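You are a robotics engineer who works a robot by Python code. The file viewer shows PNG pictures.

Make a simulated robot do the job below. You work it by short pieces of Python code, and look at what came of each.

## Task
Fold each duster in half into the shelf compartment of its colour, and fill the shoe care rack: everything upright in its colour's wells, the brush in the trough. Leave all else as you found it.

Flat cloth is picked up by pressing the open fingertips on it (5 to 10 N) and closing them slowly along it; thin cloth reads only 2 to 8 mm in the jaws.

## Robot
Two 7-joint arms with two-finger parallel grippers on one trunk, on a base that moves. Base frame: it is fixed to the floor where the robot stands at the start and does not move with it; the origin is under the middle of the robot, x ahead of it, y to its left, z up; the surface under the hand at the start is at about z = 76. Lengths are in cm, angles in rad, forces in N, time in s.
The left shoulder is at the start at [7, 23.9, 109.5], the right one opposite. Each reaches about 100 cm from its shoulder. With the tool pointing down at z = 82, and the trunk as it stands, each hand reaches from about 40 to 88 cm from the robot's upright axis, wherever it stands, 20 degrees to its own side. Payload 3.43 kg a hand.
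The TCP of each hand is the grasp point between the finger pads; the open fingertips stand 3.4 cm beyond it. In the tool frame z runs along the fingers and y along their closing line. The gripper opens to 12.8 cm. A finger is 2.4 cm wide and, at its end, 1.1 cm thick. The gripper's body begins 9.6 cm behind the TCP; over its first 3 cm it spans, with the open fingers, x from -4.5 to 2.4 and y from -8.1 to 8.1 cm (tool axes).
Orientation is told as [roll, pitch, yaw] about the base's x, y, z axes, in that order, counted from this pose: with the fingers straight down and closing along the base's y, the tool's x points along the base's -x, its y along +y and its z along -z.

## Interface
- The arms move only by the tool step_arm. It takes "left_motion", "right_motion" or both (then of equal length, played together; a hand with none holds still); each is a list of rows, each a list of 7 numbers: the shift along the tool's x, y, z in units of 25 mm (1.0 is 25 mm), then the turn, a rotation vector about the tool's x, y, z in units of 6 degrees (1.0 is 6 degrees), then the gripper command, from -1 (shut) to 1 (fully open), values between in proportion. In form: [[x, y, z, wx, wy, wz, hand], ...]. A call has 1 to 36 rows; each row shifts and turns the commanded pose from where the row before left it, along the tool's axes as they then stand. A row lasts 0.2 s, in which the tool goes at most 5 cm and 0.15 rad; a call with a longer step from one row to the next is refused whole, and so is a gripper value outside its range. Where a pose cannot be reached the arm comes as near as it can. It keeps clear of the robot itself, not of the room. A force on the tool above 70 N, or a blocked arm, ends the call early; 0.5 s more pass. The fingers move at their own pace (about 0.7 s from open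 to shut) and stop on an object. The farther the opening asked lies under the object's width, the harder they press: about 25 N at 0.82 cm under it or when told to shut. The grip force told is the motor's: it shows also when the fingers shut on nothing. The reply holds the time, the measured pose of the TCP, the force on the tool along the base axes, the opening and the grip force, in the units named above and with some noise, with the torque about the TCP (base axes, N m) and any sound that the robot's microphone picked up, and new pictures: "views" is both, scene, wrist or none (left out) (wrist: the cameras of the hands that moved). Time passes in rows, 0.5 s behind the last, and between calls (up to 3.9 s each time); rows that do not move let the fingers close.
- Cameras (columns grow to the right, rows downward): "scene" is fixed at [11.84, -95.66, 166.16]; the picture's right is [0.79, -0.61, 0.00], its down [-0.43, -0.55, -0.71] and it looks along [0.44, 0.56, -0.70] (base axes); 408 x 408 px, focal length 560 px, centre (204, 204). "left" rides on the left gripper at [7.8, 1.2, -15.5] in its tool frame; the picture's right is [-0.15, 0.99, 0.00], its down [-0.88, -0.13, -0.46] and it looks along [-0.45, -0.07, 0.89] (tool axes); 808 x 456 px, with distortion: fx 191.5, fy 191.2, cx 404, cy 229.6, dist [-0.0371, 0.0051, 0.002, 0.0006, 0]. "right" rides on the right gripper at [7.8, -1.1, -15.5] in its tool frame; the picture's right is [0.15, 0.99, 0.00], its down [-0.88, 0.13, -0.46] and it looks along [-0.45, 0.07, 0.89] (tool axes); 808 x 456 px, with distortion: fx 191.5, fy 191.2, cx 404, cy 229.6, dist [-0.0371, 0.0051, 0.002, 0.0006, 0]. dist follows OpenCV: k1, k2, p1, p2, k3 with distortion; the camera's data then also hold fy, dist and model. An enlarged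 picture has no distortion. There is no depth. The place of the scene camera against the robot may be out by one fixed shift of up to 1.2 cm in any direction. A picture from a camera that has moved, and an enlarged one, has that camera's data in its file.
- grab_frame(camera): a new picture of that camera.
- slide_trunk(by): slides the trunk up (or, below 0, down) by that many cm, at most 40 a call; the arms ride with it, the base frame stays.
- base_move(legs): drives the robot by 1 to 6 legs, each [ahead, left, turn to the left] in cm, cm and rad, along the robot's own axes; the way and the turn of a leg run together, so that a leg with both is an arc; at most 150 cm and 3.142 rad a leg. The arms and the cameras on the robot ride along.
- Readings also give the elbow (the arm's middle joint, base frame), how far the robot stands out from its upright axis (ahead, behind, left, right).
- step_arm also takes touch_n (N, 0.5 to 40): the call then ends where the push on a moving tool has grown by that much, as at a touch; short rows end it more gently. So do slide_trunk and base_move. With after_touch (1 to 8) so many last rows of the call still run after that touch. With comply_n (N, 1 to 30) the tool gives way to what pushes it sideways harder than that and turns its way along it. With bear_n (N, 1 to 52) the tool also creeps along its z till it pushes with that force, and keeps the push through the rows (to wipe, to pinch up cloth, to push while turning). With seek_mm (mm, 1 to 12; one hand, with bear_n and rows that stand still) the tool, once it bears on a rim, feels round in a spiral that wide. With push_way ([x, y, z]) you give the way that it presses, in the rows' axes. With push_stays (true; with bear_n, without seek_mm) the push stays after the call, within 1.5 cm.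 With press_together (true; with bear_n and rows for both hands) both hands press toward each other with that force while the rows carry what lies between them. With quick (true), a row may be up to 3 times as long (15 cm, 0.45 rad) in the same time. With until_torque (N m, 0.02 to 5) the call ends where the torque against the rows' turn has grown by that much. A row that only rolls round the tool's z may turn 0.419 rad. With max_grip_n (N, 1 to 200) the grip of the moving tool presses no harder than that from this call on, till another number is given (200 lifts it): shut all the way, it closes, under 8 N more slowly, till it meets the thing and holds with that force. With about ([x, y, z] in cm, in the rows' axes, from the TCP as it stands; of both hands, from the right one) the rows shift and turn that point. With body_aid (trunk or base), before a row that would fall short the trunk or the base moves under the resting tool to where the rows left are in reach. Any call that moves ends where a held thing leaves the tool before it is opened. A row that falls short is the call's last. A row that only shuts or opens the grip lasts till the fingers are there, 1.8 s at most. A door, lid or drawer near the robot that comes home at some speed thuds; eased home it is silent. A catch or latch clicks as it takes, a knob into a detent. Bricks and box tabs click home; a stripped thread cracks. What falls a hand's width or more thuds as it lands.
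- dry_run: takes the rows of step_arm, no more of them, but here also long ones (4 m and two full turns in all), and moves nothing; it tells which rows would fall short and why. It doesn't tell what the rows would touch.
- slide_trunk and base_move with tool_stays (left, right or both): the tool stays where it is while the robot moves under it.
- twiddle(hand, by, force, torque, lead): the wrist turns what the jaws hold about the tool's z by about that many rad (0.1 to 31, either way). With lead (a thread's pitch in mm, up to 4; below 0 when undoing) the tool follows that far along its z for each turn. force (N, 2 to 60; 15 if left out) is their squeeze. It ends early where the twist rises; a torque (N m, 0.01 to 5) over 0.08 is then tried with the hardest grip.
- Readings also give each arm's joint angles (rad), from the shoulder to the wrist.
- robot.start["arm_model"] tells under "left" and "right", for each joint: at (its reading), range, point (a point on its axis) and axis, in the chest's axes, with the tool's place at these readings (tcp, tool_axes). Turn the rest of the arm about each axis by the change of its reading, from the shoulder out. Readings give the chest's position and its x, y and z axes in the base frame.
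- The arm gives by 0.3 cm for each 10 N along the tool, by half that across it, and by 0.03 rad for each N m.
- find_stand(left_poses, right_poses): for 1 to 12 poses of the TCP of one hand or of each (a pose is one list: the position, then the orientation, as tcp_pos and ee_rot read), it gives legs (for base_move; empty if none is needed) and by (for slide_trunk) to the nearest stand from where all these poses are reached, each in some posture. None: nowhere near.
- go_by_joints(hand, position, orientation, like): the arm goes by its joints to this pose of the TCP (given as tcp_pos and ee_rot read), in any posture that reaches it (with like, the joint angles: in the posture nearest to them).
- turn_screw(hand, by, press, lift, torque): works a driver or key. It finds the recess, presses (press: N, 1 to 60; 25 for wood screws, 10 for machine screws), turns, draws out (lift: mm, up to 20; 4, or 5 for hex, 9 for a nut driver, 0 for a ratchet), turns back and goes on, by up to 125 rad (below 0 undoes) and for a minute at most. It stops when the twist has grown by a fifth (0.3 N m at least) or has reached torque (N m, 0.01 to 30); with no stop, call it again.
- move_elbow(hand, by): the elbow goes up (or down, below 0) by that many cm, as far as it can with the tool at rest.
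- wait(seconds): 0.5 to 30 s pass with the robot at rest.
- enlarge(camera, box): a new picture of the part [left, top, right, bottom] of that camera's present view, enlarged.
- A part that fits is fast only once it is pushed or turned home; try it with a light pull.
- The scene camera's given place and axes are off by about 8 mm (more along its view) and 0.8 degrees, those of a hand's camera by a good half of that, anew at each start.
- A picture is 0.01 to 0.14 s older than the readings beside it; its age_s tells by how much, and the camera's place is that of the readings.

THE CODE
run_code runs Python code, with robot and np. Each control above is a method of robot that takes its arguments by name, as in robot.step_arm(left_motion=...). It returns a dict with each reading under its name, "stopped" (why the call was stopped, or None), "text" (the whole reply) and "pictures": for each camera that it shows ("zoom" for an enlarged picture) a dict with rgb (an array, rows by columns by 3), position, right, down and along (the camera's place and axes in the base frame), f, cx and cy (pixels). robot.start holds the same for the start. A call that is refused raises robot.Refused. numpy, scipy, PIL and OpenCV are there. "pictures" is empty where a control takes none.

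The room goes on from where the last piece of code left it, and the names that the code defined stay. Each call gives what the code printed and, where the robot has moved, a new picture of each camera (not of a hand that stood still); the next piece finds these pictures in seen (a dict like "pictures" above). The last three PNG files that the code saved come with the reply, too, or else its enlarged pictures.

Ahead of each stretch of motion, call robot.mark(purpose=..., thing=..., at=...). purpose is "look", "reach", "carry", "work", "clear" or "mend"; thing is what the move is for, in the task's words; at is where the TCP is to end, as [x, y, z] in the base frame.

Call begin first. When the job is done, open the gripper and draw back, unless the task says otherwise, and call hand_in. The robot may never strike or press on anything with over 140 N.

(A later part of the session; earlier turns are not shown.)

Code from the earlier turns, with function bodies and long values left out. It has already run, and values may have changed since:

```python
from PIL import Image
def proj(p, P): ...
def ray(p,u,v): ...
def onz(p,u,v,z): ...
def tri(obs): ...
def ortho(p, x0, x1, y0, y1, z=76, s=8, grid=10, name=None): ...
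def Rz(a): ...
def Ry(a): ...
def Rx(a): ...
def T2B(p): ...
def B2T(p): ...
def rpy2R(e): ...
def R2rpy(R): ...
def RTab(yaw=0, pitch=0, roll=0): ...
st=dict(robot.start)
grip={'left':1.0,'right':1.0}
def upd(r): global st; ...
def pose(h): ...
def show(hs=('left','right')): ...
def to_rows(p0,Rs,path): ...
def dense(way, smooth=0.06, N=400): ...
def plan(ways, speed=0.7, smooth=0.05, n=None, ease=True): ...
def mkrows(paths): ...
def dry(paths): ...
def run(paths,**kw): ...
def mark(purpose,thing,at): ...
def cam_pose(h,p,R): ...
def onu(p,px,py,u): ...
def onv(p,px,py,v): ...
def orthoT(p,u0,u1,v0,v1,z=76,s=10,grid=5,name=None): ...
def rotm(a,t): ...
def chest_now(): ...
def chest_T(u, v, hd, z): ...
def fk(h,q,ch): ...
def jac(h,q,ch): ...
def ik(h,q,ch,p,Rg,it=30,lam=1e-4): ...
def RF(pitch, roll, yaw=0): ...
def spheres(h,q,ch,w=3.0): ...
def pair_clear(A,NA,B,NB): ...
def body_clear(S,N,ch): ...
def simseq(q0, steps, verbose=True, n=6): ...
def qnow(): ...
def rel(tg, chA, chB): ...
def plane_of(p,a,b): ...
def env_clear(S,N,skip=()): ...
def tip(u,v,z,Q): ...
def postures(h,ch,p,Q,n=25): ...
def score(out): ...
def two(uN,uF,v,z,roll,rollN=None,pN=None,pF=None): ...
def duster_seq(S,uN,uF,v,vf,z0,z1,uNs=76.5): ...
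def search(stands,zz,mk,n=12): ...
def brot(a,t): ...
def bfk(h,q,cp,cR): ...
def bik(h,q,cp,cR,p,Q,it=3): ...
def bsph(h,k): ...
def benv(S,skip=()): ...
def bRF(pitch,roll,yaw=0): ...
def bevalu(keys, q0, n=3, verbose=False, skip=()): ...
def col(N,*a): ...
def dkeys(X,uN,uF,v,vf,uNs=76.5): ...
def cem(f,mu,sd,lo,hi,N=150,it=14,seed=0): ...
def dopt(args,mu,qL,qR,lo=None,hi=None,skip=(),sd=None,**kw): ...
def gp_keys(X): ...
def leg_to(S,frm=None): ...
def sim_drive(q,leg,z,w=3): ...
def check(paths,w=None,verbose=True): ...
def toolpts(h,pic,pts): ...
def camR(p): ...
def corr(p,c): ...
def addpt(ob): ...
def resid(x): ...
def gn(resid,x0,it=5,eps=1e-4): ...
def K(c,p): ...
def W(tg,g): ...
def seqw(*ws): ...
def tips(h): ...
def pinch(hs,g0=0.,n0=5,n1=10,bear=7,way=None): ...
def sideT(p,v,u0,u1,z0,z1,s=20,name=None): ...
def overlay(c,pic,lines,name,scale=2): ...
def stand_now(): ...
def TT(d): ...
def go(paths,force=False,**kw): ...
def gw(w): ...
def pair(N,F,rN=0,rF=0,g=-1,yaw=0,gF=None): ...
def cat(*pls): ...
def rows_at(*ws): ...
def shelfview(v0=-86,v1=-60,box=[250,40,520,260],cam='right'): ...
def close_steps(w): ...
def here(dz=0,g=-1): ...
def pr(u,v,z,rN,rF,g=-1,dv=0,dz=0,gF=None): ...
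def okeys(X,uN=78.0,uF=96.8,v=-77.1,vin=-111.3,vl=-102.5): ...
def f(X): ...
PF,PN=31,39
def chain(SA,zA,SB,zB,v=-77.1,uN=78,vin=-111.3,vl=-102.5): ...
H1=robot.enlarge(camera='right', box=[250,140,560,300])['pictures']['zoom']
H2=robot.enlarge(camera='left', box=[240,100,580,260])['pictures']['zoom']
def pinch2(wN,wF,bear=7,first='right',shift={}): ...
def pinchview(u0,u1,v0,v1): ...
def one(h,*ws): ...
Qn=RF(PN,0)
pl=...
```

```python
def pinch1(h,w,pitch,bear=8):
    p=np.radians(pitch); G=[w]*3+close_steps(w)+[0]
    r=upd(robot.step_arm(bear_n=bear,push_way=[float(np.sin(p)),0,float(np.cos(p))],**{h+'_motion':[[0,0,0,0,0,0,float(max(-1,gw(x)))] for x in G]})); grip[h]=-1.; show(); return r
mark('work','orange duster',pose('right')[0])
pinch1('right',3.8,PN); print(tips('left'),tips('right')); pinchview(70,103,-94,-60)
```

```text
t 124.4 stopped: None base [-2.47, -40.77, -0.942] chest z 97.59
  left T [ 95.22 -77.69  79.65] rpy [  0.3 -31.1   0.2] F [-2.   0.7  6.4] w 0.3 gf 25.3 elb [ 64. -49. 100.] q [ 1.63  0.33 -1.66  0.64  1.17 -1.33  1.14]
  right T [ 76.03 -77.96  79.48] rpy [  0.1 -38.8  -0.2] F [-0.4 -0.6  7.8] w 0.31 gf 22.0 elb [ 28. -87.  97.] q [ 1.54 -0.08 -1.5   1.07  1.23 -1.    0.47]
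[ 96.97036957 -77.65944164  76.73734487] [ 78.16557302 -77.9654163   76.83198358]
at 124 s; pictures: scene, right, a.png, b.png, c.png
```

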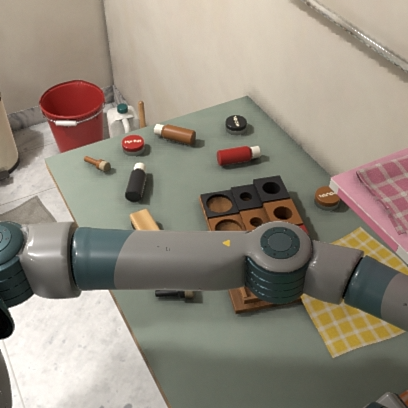

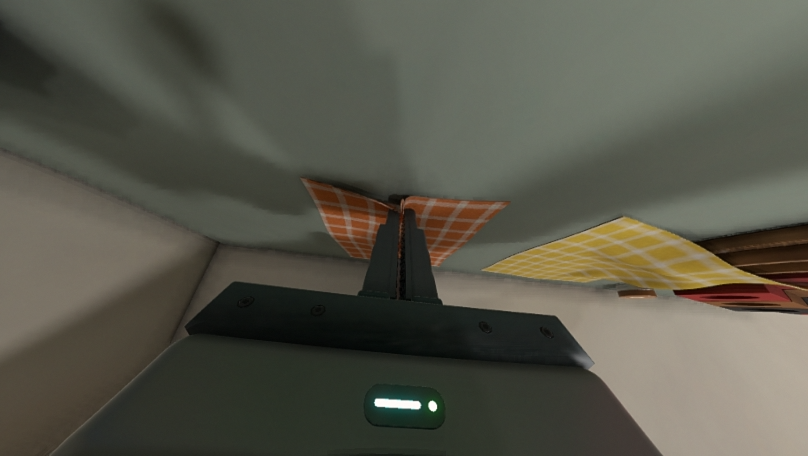

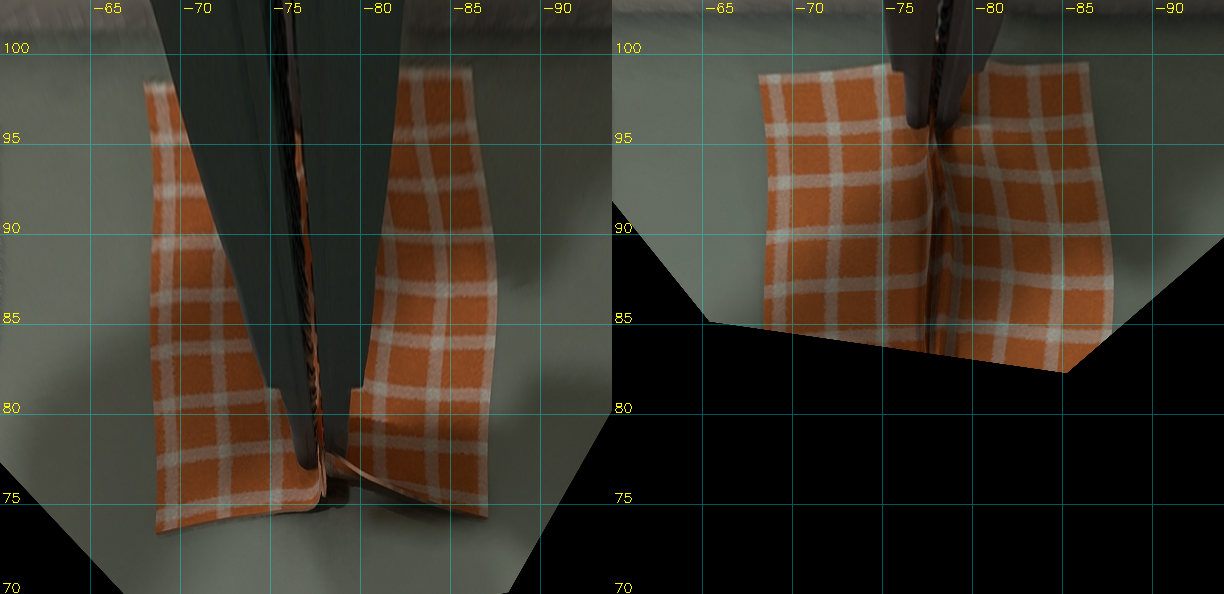

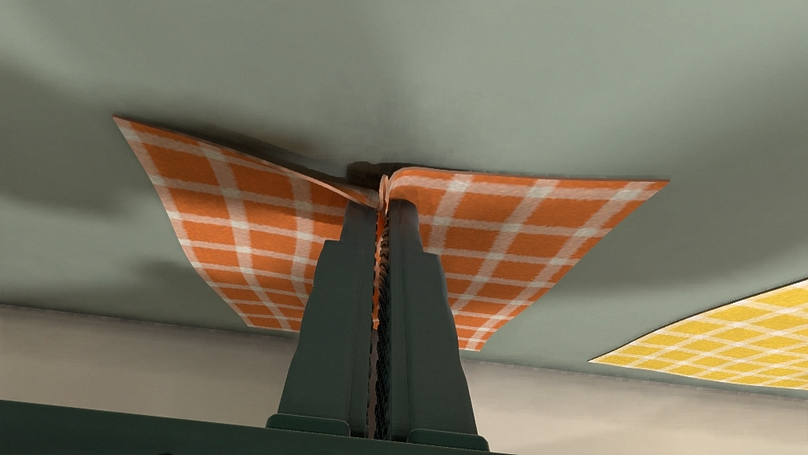

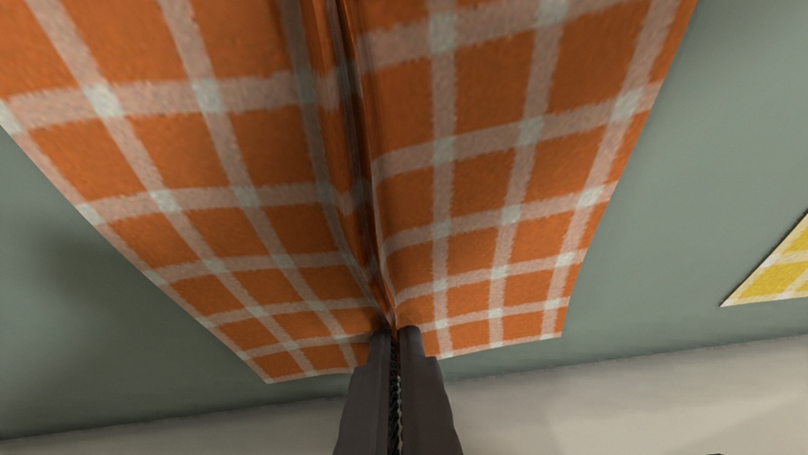

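```python
D=18.8
pl=plan(seqw(pr(77.3,-78,80,2,20,dv=.2),pr(73,-78.3,85,5,50),pr(50,-78.5,88.3,8,52),pr(47.5,-79,94.5,22,58)),speed=.45,smooth=.025)
mark('work','orange duster',pl['right'][-1][0]); go(pl)
H1=robot.enlarge(camera='right', box=[310,110,500,270])['pictures']['zoom']
```

```text
rows 29 env (2.6, 'wrist-shelf', 'left', 5) pair (3.3, 'cam/body', 0) lim 0.32 err 0.0002 {'l': [69.0, -31.0, 99.0], 'r': [11.0, -99.0, 113.0]}
t 131.6 stopped: None base [-2.47, -40.77, -0.942] chest z 97.57
  left T [ 64.5  -76.27  95.69] rpy [-61.8 -15.7  27. ] F [ 1.  -0.2 -0.4] w 0.3 gf 25.4 elb [ 69. -31.  99.] q [ 1.59  0.78 -1.31  2.22  0.7  -1.4   2.5 ]
  right T [ 45.44 -78.17  96.6 ] rpy [-27.6 -35.4  17.1] F [-0.5 -0.5 -0.4] w 0.31 gf 22.1 elb [ 11. -99. 112.] q [ 1.94  0.39 -1.46  2.2   1.23 -1.51  0.94]
  tips {'l': [66.25, -78.74, 94.14], 'r': [47.57, -79.16, 94.14]}
at 132 s; pictures: scene, right, left, 135_zoom.png
```

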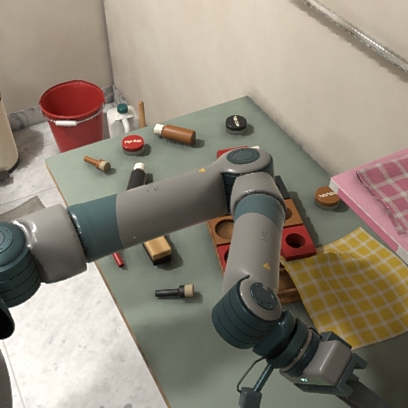

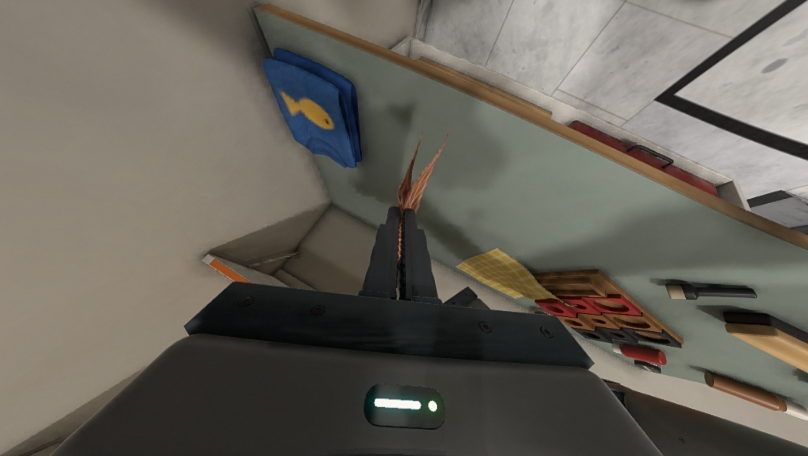

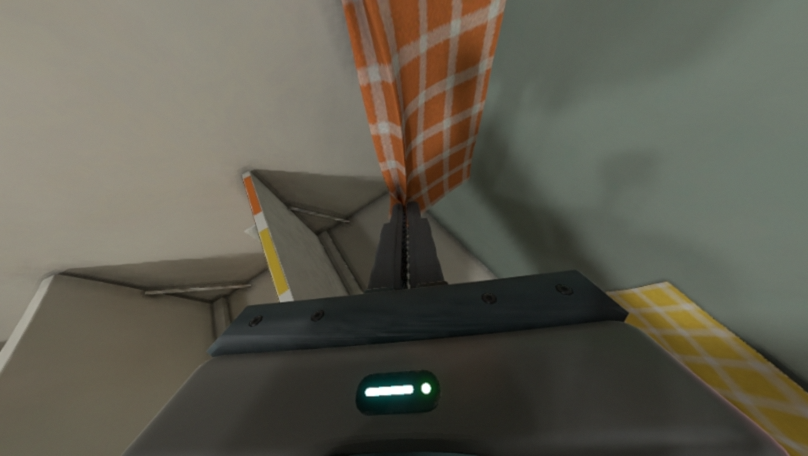

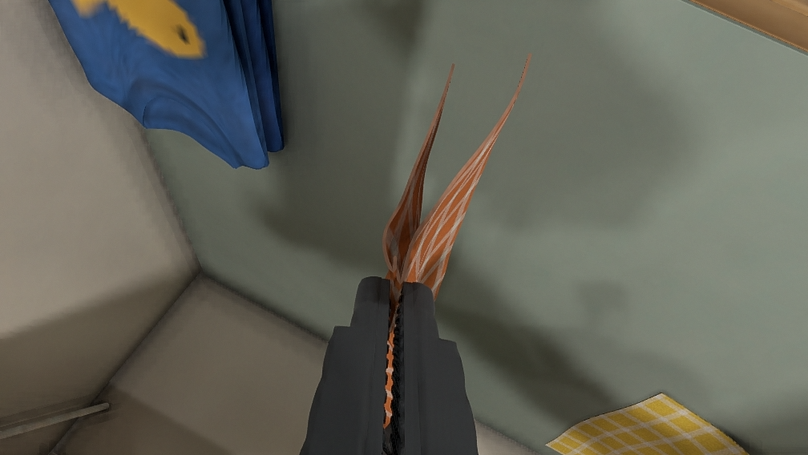

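```python
c=chest_now(); q,out=simseq(qnow(),[('hold',c,None),('trunk',(c[0]+[0,0,30.5],c[1]),None)],n=10); assert out[-1][1][0]>3
leg=leg_to((15,-42,-53)); dd=sim_drive(qnow(),leg,128,1); print(leg,dd); assert dd[0][0]>3
mark('carry','orange duster',tip(79,-102.5,113.8,RF(PN,26))[0])
upd(robot.slide_trunk(by=30.5)); show()
upd(robot.base_move(legs=[leg])); show(); print(tips('left'),tips('right'))
```

```text
hold     env (9.1, 'l:fore-shelf') pair (5.0, 'cam/body') body 18 lim 0.30 err 0.000
trunk    env (6.8, 'l:fore-shelf') pair (5.0, 'cam/body') body 18 lim 0.30 err 0.000
[7.933703898583033, 6.817738007408263, -0.15755742875642764] [(7.8, 'fore-upper', 'left', np.float64(1.0)), (8.0, 'fore-upper', 'left', np.float64(0.95)), (8.1, 'fore-upper', 'left', np.float64(0.9))]
t 136.4 stopped: None base [-2.47, -40.77, -0.942] chest z 127.98
  left T [ 64.62 -76.26 126.1 ] rpy [-61.8 -15.7  27. ] F [ 0.4 -0.3 -0.2] w 0.3 gf 25.0 elb [ 70. -30. 130.] q [ 1.6   0.78 -1.32  2.22  0.71 -1.4   2.51]
  right T [ 45.66 -78.1  126.99] rpy [-27.5 -35.4  17. ] F [0.1 0.2 0.5] w 0.31 gf 22.8 elb [ 11. -99. 143.] q [ 1.94  0.39 -1.47  2.2   1.23 -1.51  0.94]
t 138.4 stopped: None base [7.34, -44.15, -1.103] chest z 127.92
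  left T [ 68.51 -86.84 126.34] rpy [-62.1 -15.8  17.8] F [ 0.7 -0.1 -0.3] w 0.3 gf 24.9 elb [ 80. -43. 130.] q [ 1.6   0.78 -1.32  2.22  0.71 -1.4   2.51]
  right T [ 49.4  -85.71 127.08] rpy [-27.6 -35.5   7.9] F [-0.8 -0.5 -1.1] w 0.31 gf 21.9 elb [  12. -101.  143.] q [ 1.95  0.39 -1.47  2.2   1.23 -1.51  0.94]
[ 69.84484023 -89.56831762 124.80679616] [ 51.35388012 -87.02966047 124.62504832]
at 139 s; pictures: scene, right, left
```

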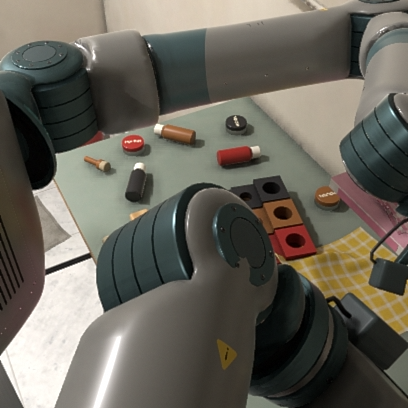

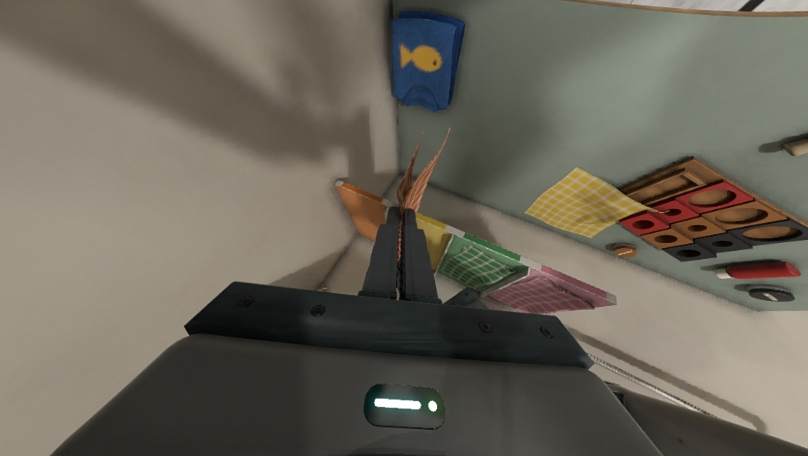

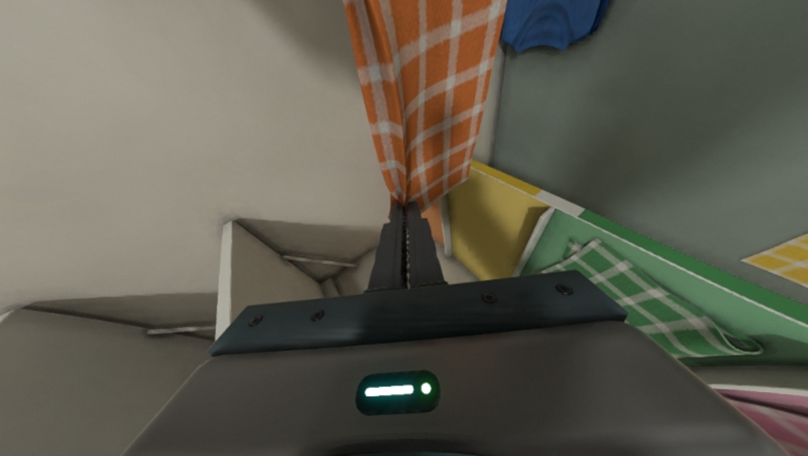

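```python
pl1=plan(seqw(pr(61,-103,125.4,40,63),pr(76,-110.3,124.6,46,64),pr(79.2,-111.3,123.2,46,63)),speed=.5,smooth=.04)
go(pl1)
pl2=plan(seqw(pr(79.2,-110.2,121,44,58),pr(79.2,-106.3,116.6,37,48),pr(79.2,-103.2,113.7,32,40,dz=-.1)),speed=.25)
go(pl2)
shelfview(-118,-92,[280,60,540,280]);
```

```text
rows 18 env (4.1, 'body-rwall', 'right', 17) pair (4.6, 'cam/body', 17) lim 0.32 err 0.0000 {'l': [73.0, -59.0, 129.0], 'r': [29.0, -94.0, 136.0]}
t 143.9 stopped: None base [7.34, -44.15, -1.103] chest z 128.04
  left T [  96.19 -108.91  124.35] rpy [-66.5 -13.3  28.4] F [-0.2 -0.4  0.7] w 0.3 gf 25.2 elb [ 73. -58. 129.] q [ 1.57  0.38 -1.33  0.84  0.81 -0.69  1.96]
  right T [  77.08 -109.51  125.02] rpy [-53.1 -26.   30.3] F [-0.3  0.6 -0.3] w 0.31 gf 22.4 elb [ 28. -94. 136.] q [ 1.76  0.   -1.63  0.98  0.96 -0.96 -0.  ]
  tips {'l': [97.95, -111.5, 123.03], 'r': [79.22, -111.41, 123.19]}
rows 13 env (4.1, 'body-rwall', 'right', 0) pair (3.8, 'cam/body', 10) lim 0.40 err 0.0002 {'l': [76.0, -56.0, 128.0], 'r': [29.0, -95.0, 131.0]}
t 147.0 stopped: None base [7.34, -44.15, -1.103] chest z 128.09
  left T [  96.3  -101.21  115.89] rpy [-44.1 -23.3  20.8] F [-1.  -0.6 -0.5] w 0.3 gf 25.0 elb [ 76. -55. 129.] q [ 1.58  0.48 -1.46  0.99  0.97 -0.99  1.77]
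  right T [  77.07 -101.71  115.95] rpy [-38.8 -32.1  22.9] F [ 0.6 -0.1  0. ] w 0.31 gf 21.8 elb [ 28. -95. 132.] q [ 1.67  0.01 -1.63  1.14  1.   -1.    0.21]
  tips {'l': [98.04, -103.07, 113.65], 'r': [79.2, -103.13, 113.71]}
at 147 s; pictures: scene, right, left, a.png, b.png
```

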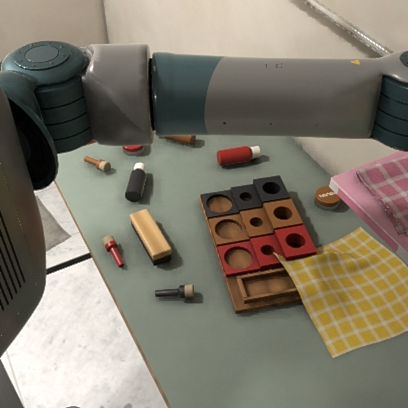

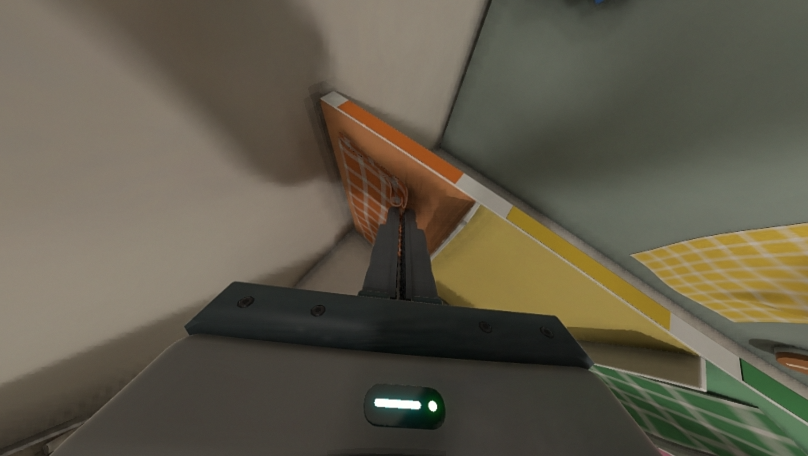

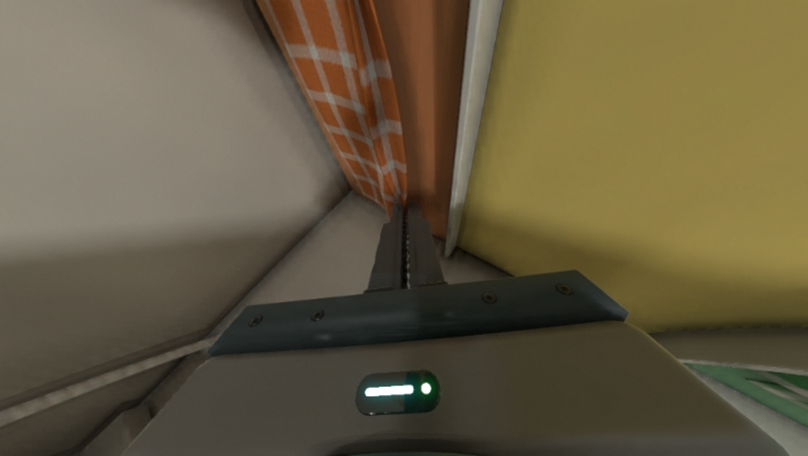

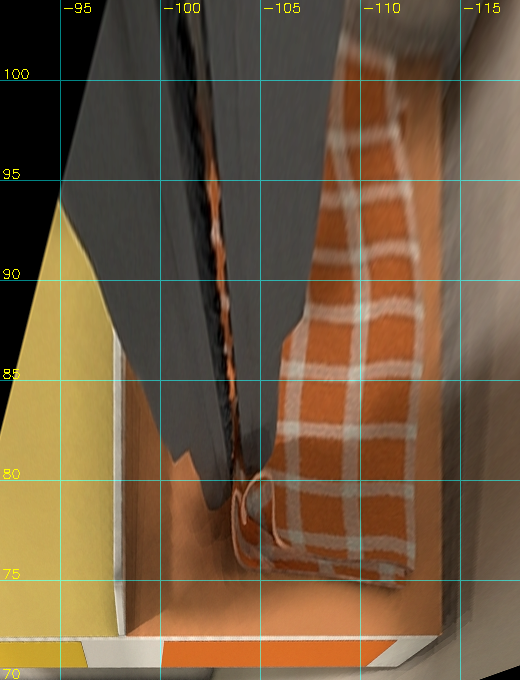

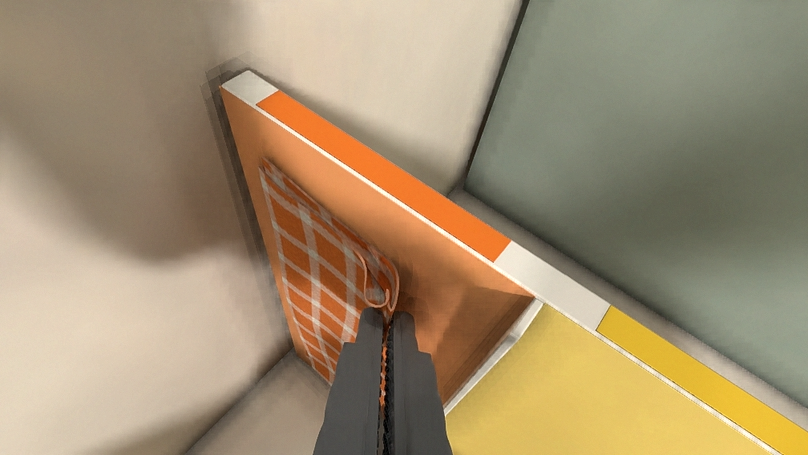

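```python
def release(N0,F0,rN,rF,wN=2.6,wF=2.2,rN2=None,rF2=None,dv=1):
    N0=np.array(N0,float);F0=np.array(F0,float);gN,gF_=gw(wN),gw(wF); rN2=rN if rN2 is None else rN2; rF2=rF+8 if rF2 is None else rF2
    o1=pair(N0+[0,0,.45],F0+[0,0,.4],rN,rF,gN,gF=gF_); out=[o1,o1,o1]
    for t,d in[(.15,[-.4,.5,1.3]),(.3,[-1.1,1.2,2.5]),(.55,[-2.2,1.9,3.8]),(.8,[-3.9,2.5,4.8]),(1,[-5.7,2.9,5.3])]:
        d=np.array(d)*[1,dv,1]; out.append(pair(N0+d,F0+d*[1,1,.92],rN+(rN2-rN)*t,rF+(rF2-rF)*t,gN,gF=gF_))
    return rows_at(*out)
pl=release(tips('right'),tips('left'),32,40,rN2=27)
mark('clear','orange duster',pl['right'][-1][0]); go(pl)
shelfview(-118,-92,[280,60,540,280]);
```

```text
rows 8 env (4.6, 'body-shelf', 'left', 0) pair (3.8, 'cam/body', 0) lim 0.41 err 0.0001 {'l': [79.0, -50.0, 129.0], 'r': [24.0, -98.0, 135.0]}
t 149.3 stopped: None base [7.34, -44.15, -1.103] chest z 127.92
  left T [ 90.56 -97.76 120.4 ] rpy [-52.7 -20.4  24.3] F [-0.  -0.4  0.6] w 2.22 gf 0.0 elb [ 78. -49. 129.] q [ 1.6   0.64 -1.44  1.4   0.82 -1.07  2.08]
  right T [ 71.37 -99.03 121.39] rpy [-33.2 -33.9  20.3] F [-0.3  0.   0.2] w 2.63 gf 0.1 elb [ 23. -98. 135.] q [ 1.74  0.15 -1.55  1.4   1.09 -1.12  0.28]
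  tips {'l': [92.33, -99.93, 118.47], 'r': [73.5, -100.23, 119.03]}
at 149 s; pictures: scene, right, left, a.png, b.png
```

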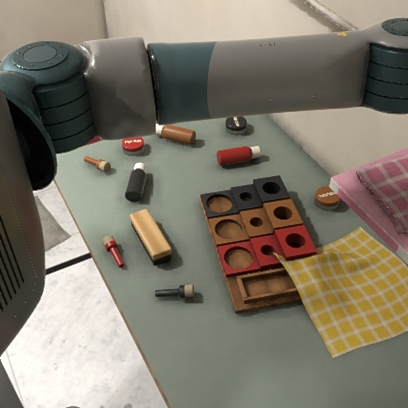

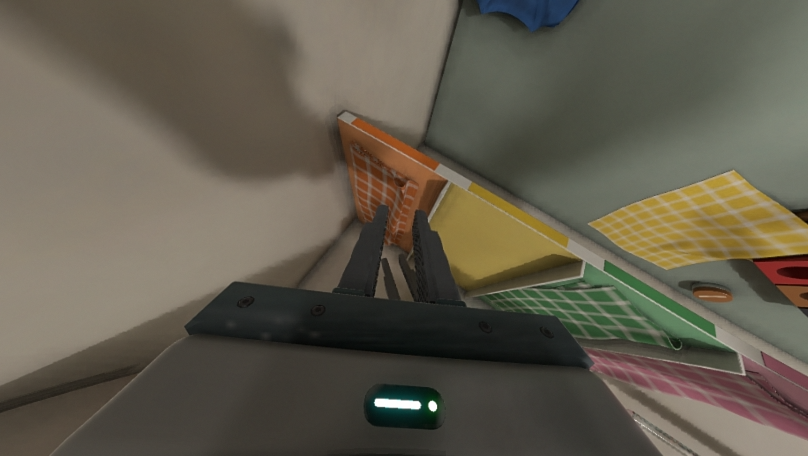

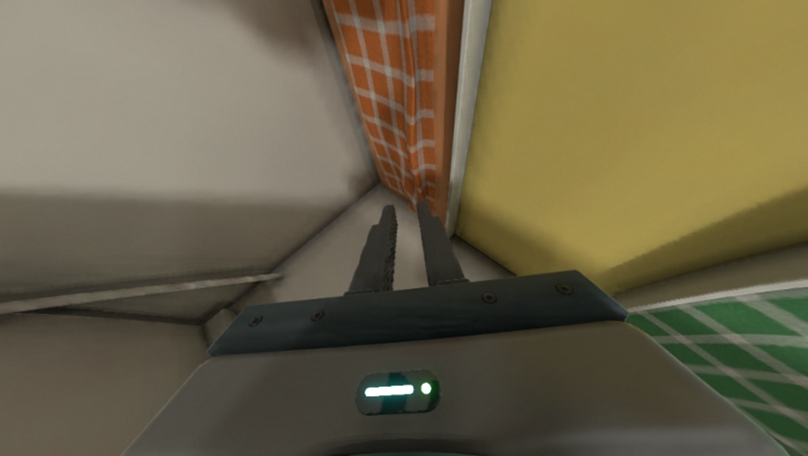

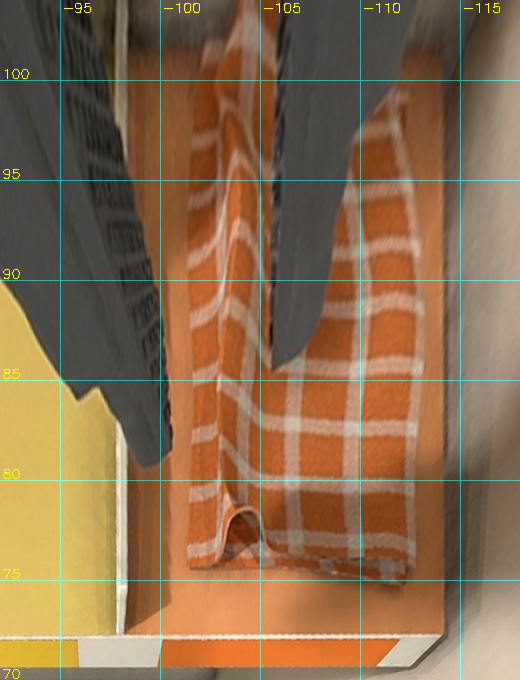

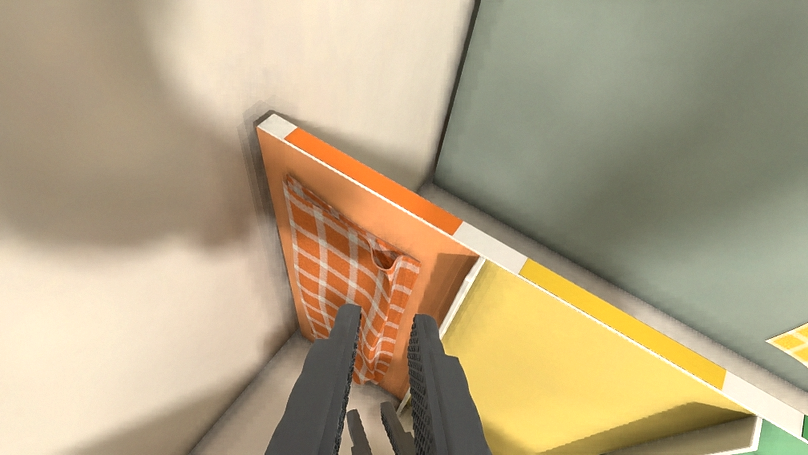

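```python
P6=dict(seen)
H1=robot.enlarge(camera='right', box=[340,135,440,250])['pictures']['zoom']
H2=robot.enlarge(camera='left', box=[300,0,500,240])['pictures']['zoom']
Image.fromarray(np.clip(H1['rgb']*1.6,0,255).astype(np.uint8)).resize((1616,910),Image.LANCZOS).save('a.png');Image.fromarray(np.clip(H2['rgb']*1.6,0,255).astype(np.uint8)).resize((1616,910),Image.LANCZOS).save('b.png')
```

```text
at 149 s; pictures: a.png, b.png
```

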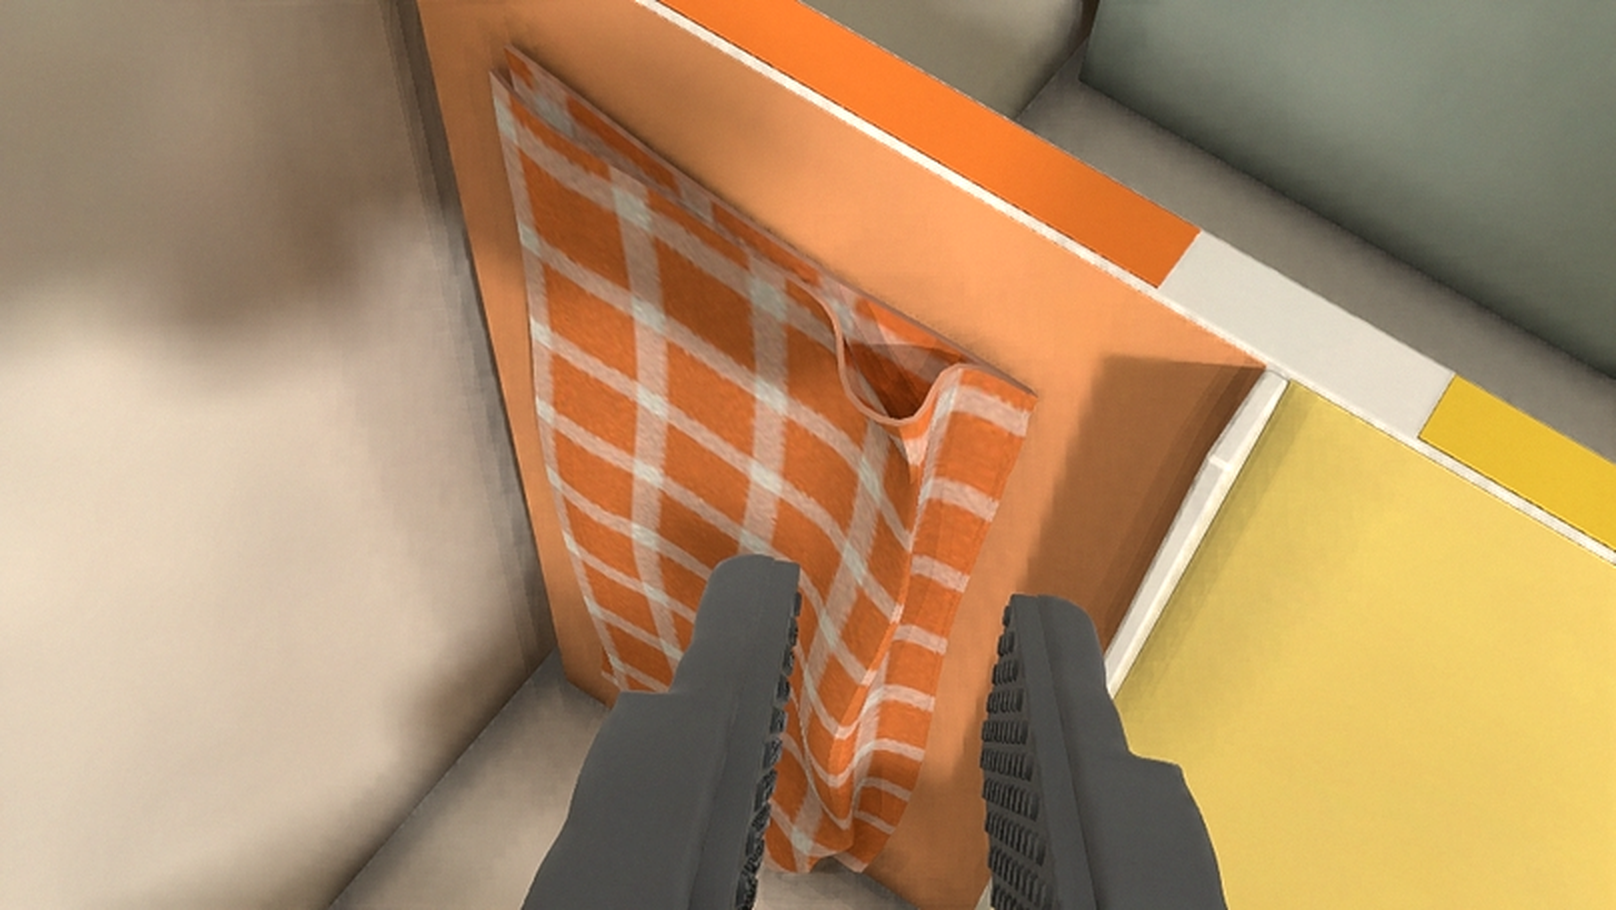

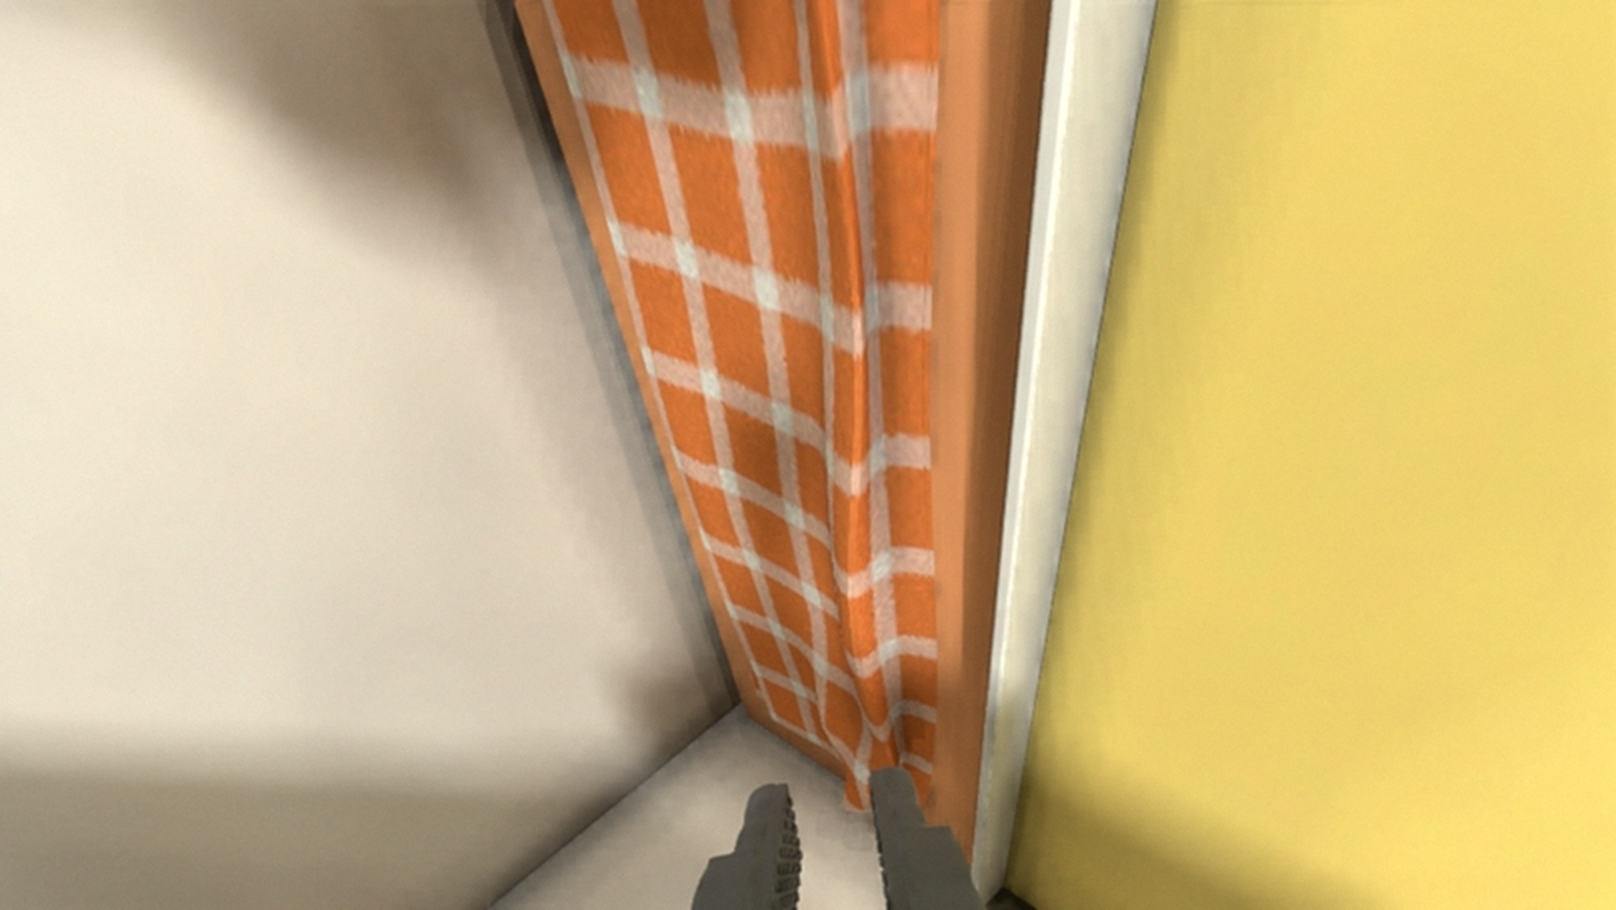

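```python
qn=qnow(); S_=stand_now()
def ykeys(X):
    N=len(X); su,sv,hd,z0,z1,su1,sv1,hd1,vp,rNi=X[:,:10].T; d=18.8; pF=31;pN=39
    sn=col(N,*S_,128); sh=col(N,su,sv,hd,128); s0=col(N,su,sv,hd,z0);s01=col(N,su,sv,hd,z1);s1=col(N,su1,sv1,hd1,z1)
    def tw(a,v,z,rF,rN): return {'left':col(N,a+d,v,z,pF,rF,0),'right':col(N,a,v,z,pN,rN,0)}
    return [('now',sn,tw(73.5,-100,119,48,27)),('back',sn,tw(50,-88,119,44,15)),('drive',sh,tw(48,-64,115,25,4)),('trunk',s0,tw(48,-64,115-(128-z0),25,4)),('pre',s0,tw(56,-58,82,16,0)),('press',s0,tw(77.5,-53.8,76.7,0,0)),('drag',s0,tw(77.5,vp-7.7,76.7,0,0)),('pinch',s0,tw(77.5,vp,76.7,0,0)),('raise',s0,tw(72,vp-1,85,50,5)),('out',s0,tw(49,vp-4,88,50,8)),
        ('lift',s0,tw(48,vp-6,124.8-(z1-z0),58,15)),('front',s01,tw(48,vp-6,124.8,58,15)),('drive',s1,tw(50,-88,125,62,rNi)),('in',s1,tw(79,-96,124,63,rNi)),('lay',s1,tw(79,-86,113.8,40,28)),
        ('up',s1,tw(74,-83,119,48,25)),('back',s1,tw(49,-75,120,48,15))]
def f(X):
    N=len(X); c,_,_=bevalu(ykeys(X),{h:np.tile(qn[h],(N,1)) for h in qn},n=2)
    return c+.15*((X[:,5:8]-X[:,:3])**2).sum(1),X
b=cem(f,[7,-36,-35,99,128,10,-38,-43,-68,28],[4,5,6,4,4,4,5,6,4,6],[-10,-60,-65,90,120,-10,-60,-65,-78,15],[25,-20,0,110,138,25,-20,0,-63,45],it=16,N=120)
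XY=b[1]; print(b[0],XY.round(1)); bevalu(ykeys(XY[None]),{h:qn[h][None] for h in qn},verbose=True);
```

```text
87.40935923565578 [  6.  -32.9 -44.5  94.5 121.    8.4 -37.3 -45.5 -63.3  32.7]
now    | l 5.5 wrist-upper lim 0.96 b 22 e 0.000 elb [ 78. -49. 129.] | r 11.2 body-rwall lim 0.53 b 16 e 0.000 elb [ 23. -97. 135.] | pair 4.8 cam/body
back   | l 5.0 wrist-upper lim 0.36 b 22 e 0.000 elb [ 78. -48. 131.] | r 4.8 upper-rwall lim 0.29 b 17 e 0.000 elb [   7. -103.  136.] | pair 4.8 cam/body
drive  | l 8.2 fore-upper lim 0.36 b 22 e 0.000 elb [ 70. -25. 132.] | r 8.1 upper-rwall lim 0.23 b 19 e 0.000 elb [ 14. -92. 134.] | pair 4.8 cam/body
trunk  | l 8.7 fore-shelf lim 0.36 b 23 e 0.000 elb [ 70. -25.  99.] | r 14.2 body-table lim 0.23 b 19 e 0.000 elb [ 14. -92. 100.] | pair 4.8 cam/body
pre    | l 6.3 wrist-shelf lim 0.36 b 24 e 0.000 elb [ 70. -19. 100.] | r 14.0 body-table lim 0.30 b 16 e 0.000 elb [ 22. -87. 100.] | pair 4.5 cam/body
press  | l 1.9 wrist-shelf lim 0.42 b 24 e 0.000 elb [ 70. -22.  98.] | r 5.2 body-rack lim 0.15 b 12 e 0.000 elb [ 33. -73.  96.] | pair 3.3 cam/body
drag   | l 4.4 wrist-shelf lim 0.28 b 18 e 0.000 elb [ 64. -43.  98.] | r 8.2 cam-table lim 0.23 b 13 e 0.000 elb [ 28. -81.  95.] | pair 3.3 cam/body
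pinch  | l 4.4 wrist-shelf lim 0.45 b 19 e 0.000 elb [ 69. -32.  98.] | r 8.2 cam-table lim 0.28 b 13 e 0.000 elb [ 30. -78.  95.] | pair 3.3 cam/body
raise  | l 2.7 wrist-shelf lim 0.69 b 23 e 0.000 elb [ 70. -14.  94.] | r 10.7 wrist-shelf lim 0.32 b 14 e 0.000 elb [ 27. -81. 101.] | pair 4.4 cam/body
out    | l 3.4 wrist-shelf lim 0.28 b 24 e 0.000 elb [ 71. -21.  96.] | r 16.2 body-shelf lim 0.32 b 16 e 0.000 elb [ 13. -92. 105.] | pair 5.5 cam/body
lift   | l 9.2 body-shelf lim 0.29 b 24 e 0.000 elb [ 70. -22. 100.] | r 17.0 upper-rwall lim 0.35 b 17 e 0.000 elb [ 11. -90. 112.] | pair 5.6 cam/body
front  | l 8.7 body-shelf lim 0.33 b 24 e 0.000 elb [ 70. -22. 127.] | r 18.2 upper-rwall lim 0.43 b 17 e 0.000 elb [ 11. -90. 139.] | pair 5.6 cam/body
drive  | l 10.8 upper-shelf lim 0.43 b 21 e 0.000 elb [ 71. -39. 126.] | r 11.0 upper-rwall lim 0.44 b 18 e 0.000 elb [  7. -97. 137.] | pair 4.8 cam/body
in     | l 5.1 wrist-upper lim 0.29 b 18 e 0.000 elb [ 66. -48. 126.] | r 5.7 flange-upper lim 0.32 b 13 e 0.000 elb [ 29. -83. 133.] | pair 4.9 cam/body
lay    | l 4.3 body-shelf lim 0.42 b 19 e 0.000 elb [ 70. -41. 125.] | r 6.1 body-shelf lim 0.35 b 13 e 0.000 elb [ 29. -85. 129.] | pair 4.1 cam/body
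up     | l 5.4 body-shelf lim 0.73 b 21 e 0.000 elb [ 72. -34. 126.] | r 8.5 body-shelf lim 0.38 b 14 e 0.000 elb [ 26. -87. 132.] | pair 4.5 cam/body
back   | l 5.2 wrist-upper lim 0.36 b 23 e 0.000 elb [ 72. -30. 129.] | r 12.0 upper-rwall lim 0.34 b 16 e 0.000 elb [ 12. -96. 135.] | pair 4.8 cam/body
at 149 s; pictures: none, as the robot has not moved
```

```python
c,_,_=bevalu(ykeys(np.array([[8,-36.5,-45,95,122,8,-36.5,-45,-66,32.]])),{h:qn[h][None] for h in qn},verbose=True)
g34=gw(3.4)
pl=plan(seqw(pr(58,-92,119,18,46,g34),pair((56,-78,115),(72,-81,115.5),4,27,g34,yaw=-7)),speed=.65)
q=check(pl); leg=leg_to((8,-36.5,-45)); print(leg,sim_drive(q,leg,128,3.4))
cA=chest_T(8,-36.5,-45,128); q2,_=simseq(q,[('a',cA,None),('b',chest_T(8,-36.5,-45,95),None)],n=10); print({h:B2T(fk(h,q[h],cA)[0]).round(1) for h in q})
```

```text
now    | l 5.5 wrist-upper lim 0.96 b 22 e 0.000 elb [ 78. -49. 129.] | r 11.2 body-rwall lim 0.53 b 16 e 0.000 elb [ 23. -97. 135.] | pair 4.8 cam/body
back   | l 5.0 wrist-upper lim 0.36 b 22 e 0.000 elb [ 78. -48. 131.] | r 4.8 upper-rwall lim 0.29 b 17 e 0.000 elb [   7. -103.  136.] | pair 4.8 cam/body
drive  | l 8.1 fore-upper lim 0.23 b 23 e 0.000 elb [ 72. -27. 132.] | r 7.1 upper-rwall lim 0.16 b 15 e 0.000 elb [ 19. -94. 135.] | pair 4.8 cam/body
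trunk  | l 7.4 fore-shelf lim 0.23 b 24 e 0.000 elb [ 72. -27.  99.] | r 14.4 upper-rwall lim 0.16 b 15 e 0.000 elb [ 19. -94. 102.] | pair 4.8 cam/body
pre    | l 6.4 wrist-shelf lim 0.27 b 24 e 0.000 elb [ 72. -20. 100.] | r 14.4 body-table lim 0.23 b 15 e 0.000 elb [ 25. -89. 101.] | pair 4.5 cam/body
press  | l 1.9 wrist-shelf lim 0.39 b 25 e 0.000 elb [ 73. -21.  98.] | r 5.2 body-rack lim 0.12 b 12 e 0.000 elb [ 35. -76.  96.] | pair 3.3 cam/body
drag   | l 4.4 wrist-shelf lim 0.50 b 19 e 0.000 elb [ 68. -43.  98.] | r 8.2 cam-table lim 0.23 b 13 e 0.000 elb [ 29. -86.  95.] | pair 3.3 cam/body
pinch  | l 4.4 wrist-shelf lim 0.52 b 20 e 0.000 elb [ 71. -34.  98.] | r 8.2 cam-table lim 0.30 b 14 e 0.000 elb [ 31. -83.  96.] | pair 3.3 cam/body
raise  | l 2.6 wrist-shelf lim 0.66 b 24 e 0.000 elb [ 72. -16.  94.] | r 10.6 wrist-shelf lim 0.34 b 14 e 0.000 elb [ 28. -85. 102.] | pair 4.4 cam/body
out    | l 3.3 wrist-shelf lim 0.21 b 24 e 0.000 elb [ 73. -25.  97.] | r 12.8 upper-rwall lim 0.26 b 16 e 0.000 elb [ 14. -95. 106.] | pair 5.5 cam/body
lift   | l 8.9 fore-shelf lim 0.22 b 24 e 0.000 elb [ 72. -26. 100.] | r 13.3 upper-rwall lim 0.29 b 17 e 0.000 elb [ 12. -94. 113.] | pair 5.6 cam/body
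front  | l 8.3 fore-shelf lim 0.26 b 24 e 0.000 elb [ 72. -26. 127.] | r 14.5 upper-rwall lim 0.36 b 17 e 0.000 elb [ 12. -94. 140.] | pair 5.6 cam/body
drive  | l 11.1 upper-shelf lim 0.38 b 20 e 0.000 elb [ 70. -39. 126.] | r 11.4 upper-rwall lim 0.39 b 18 e 0.000 elb [  6. -97. 137.] | pair 4.9 cam/body
in     | l 5.2 wrist-upper lim 0.19 b 17 e 0.001 elb [ 65. -48. 127.] | r 5.6 flange-upper lim 0.33 b 13 e 0.000 elb [ 29. -83. 133.] | pair 4.9 cam/body
lay    | l 4.3 body-shelf lim 0.34 b 18 e 0.000 elb [ 69. -41. 126.] | r 6.1 body-shelf lim 0.36 b 13 e 0.000 elb [ 29. -84. 129.] | pair 4.1 cam/body
up     | l 5.4 body-shelf lim 0.67 b 21 e 0.000 elb [ 71. -34. 126.] | r 8.5 body-shelf lim 0.39 b 14 e 0.000 elb [ 26. -87. 133.] | pair 4.5 cam/body
back   | l 5.2 wrist-upper lim 0.38 b 23 e 0.000 elb [ 72. -30. 129.] | r 12.4 upper-rwall lim 0.34 b 16 e 0.000 elb [ 12. -96. 135.] | pair 4.8 cam/body
rows 12 env (5.4, 'upper-rwall', 'right', 6) pair (2.3, 'cam/body', 11) lim 0.31 err 0.0002 {'l': [81.0, -43.0, 132.0], 'r': [19.0, -101.0, 133.0]}
[-8.833947963246342, -1.4776097346998645, 0.14306891140311873] [(6.9, 'fore-upper', 'left', np.float64(0.05)), (7.0, 'fore-upper', 'left', np.float64(0.1)), (7.1, 'fore-upper', 'left', np.float64(0.15))]
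a        env (10.4, 'l:fore-upper') pair (2.3, 'cam/body') body 18 lim 0.31 err 0.000
b        env (5.7, 'l:fore-shelf') pair (2.3, 'cam/body') body 18 lim 0.31 err 0.000
{'left': array([ 67.5, -65.1, 118.5]), 'right': array([ 50.8, -65.6, 118. ])}
at 149 s; pictures: none, as the robot has not moved
```

```python
SY=(8.7,-37.3,-45.5)
pl=plan(seqw(pr(59,-92,119,18,46,g34),pair((54.3,-77,115),(72.8,-79.4,115.8),4,28,g34,yaw=-7)),speed=.65)
mark('reach','yellow duster',tip(77.5,-53.8,77,RF(PN,0))[0]); go(pl)
leg=leg_to(SY); dd=sim_drive(qnow(),leg,128,3.4); print(leg,dd); assert dd[0][0]>3
upd(robot.base_move(legs=[leg])); show()
c=chest_now(); q,out=simseq(qnow(),[('hold',c,None),('trunk',(c[0]+[0,0,95.5-c[0][2]],c[1]),None)],n=10); assert out[-1][1][0]>3
upd(robot.slide_trunk(by=95.5-st['chest position'][2])); show(); print(tips('left'),tips('right'))
H2=robot.enlarge(camera='left', box=[440,170,800,330])['pictures']['zoom']
H1=robot.enlarge(camera='right', box=[420,190,720,320])['pictures']['zoom']
```

```text
rows 12 env (5.4, 'wrist-upper', 'left', 3) pair (4.6, 'cam/body', 8) lim 0.25 err 0.0002 {'l': [81.0, -41.0, 132.0], 'r': [18.0, -101.0, 134.0]}
t 153.1 stopped: None base [7.34, -44.15, -1.103] chest z 127.82
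  left T [ 71.47 -78.13 118.58] rpy [-31.9 -26.9   8.6] F [ 0.3 -0.5  0.6] w 3.43 gf 0.1 elb [ 81. -40. 132.] q [ 1.71  0.84 -1.47  2.22  1.05 -1.63  2.28]
  right T [ 52.14 -76.5  117.56] rpy [ -5.1 -39.2  -3.8] F [0.7 0.  0.4] w 3.34 gf 0.1 elb [  18. -101.  134.] q [ 1.7   0.29 -1.44  2.27  1.11 -1.42  1.2 ]
  tips {'l': [73.03, -79.7, 116.01], 'r': [54.25, -76.94, 114.94]}
[-7.762757859068055, -1.506063107547856, 0.13434226514314707] [(6.4, 'fore-upper', 'left', np.float64(0.05)), (6.5, 'fore-upper', 'left', np.float64(0.1)), (6.5, 'fore-upper', 'left', np.float64(0.15))]
t 155.0 stopped: None base [1.96, -38.42, -0.966] chest z 127.79
  left T [ 69.54 -65.5  118.38] rpy [-31.7 -26.9  16.4] F [0.1 0.1 0.1] w 3.43 gf 0.0 elb [ 73. -26. 132.] q [ 1.71  0.84 -1.47  2.22  1.05 -1.63  2.28]
  right T [ 50.3  -66.58 117.54] rpy [ -5.1 -39.2   3.8] F [ 0.5  0.3 -0.2] w 3.34 gf 0.1 elb [ 20. -95. 134.] q [ 1.7   0.29 -1.44  2.27  1.11 -1.42  1.2 ]
hold     env (9.4, 'l:fore-upper') pair (5.0, 'cam/body') body 18 lim 0.25 err 0.000
trunk    env (3.9, 'l:body-shelf') pair (5.0, 'cam/body') body 18 lim 0.25 err 0.000
t 159.7 stopped: None base [1.95, -38.42, -0.966] chest z 95.61
  left T [ 69.53 -65.52  86.21] rpy [-31.6 -26.8  16.4] F [-0.9  0.4 -1. ] w 3.43 gf 0.1 elb [ 74. -27. 100.] q [ 1.71  0.84 -1.47  2.22  1.05 -1.63  2.28]
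  right T [ 50.27 -66.41  85.24] rpy [ -5.1 -39.1   3.9] F [ 0.2 -1.  -0.1] w 3.34 gf 0.0 elb [ 19. -95. 101.] q [ 1.7   0.29 -1.44  2.26  1.11 -1.42  1.2 ]
[ 71.28676497 -66.86458737  83.6249673 ] [ 52.4160702  -66.56568616  82.61098054]
at 160 s; pictures: scene, right, left, 156_zoom.png, 157_zoom.png
```

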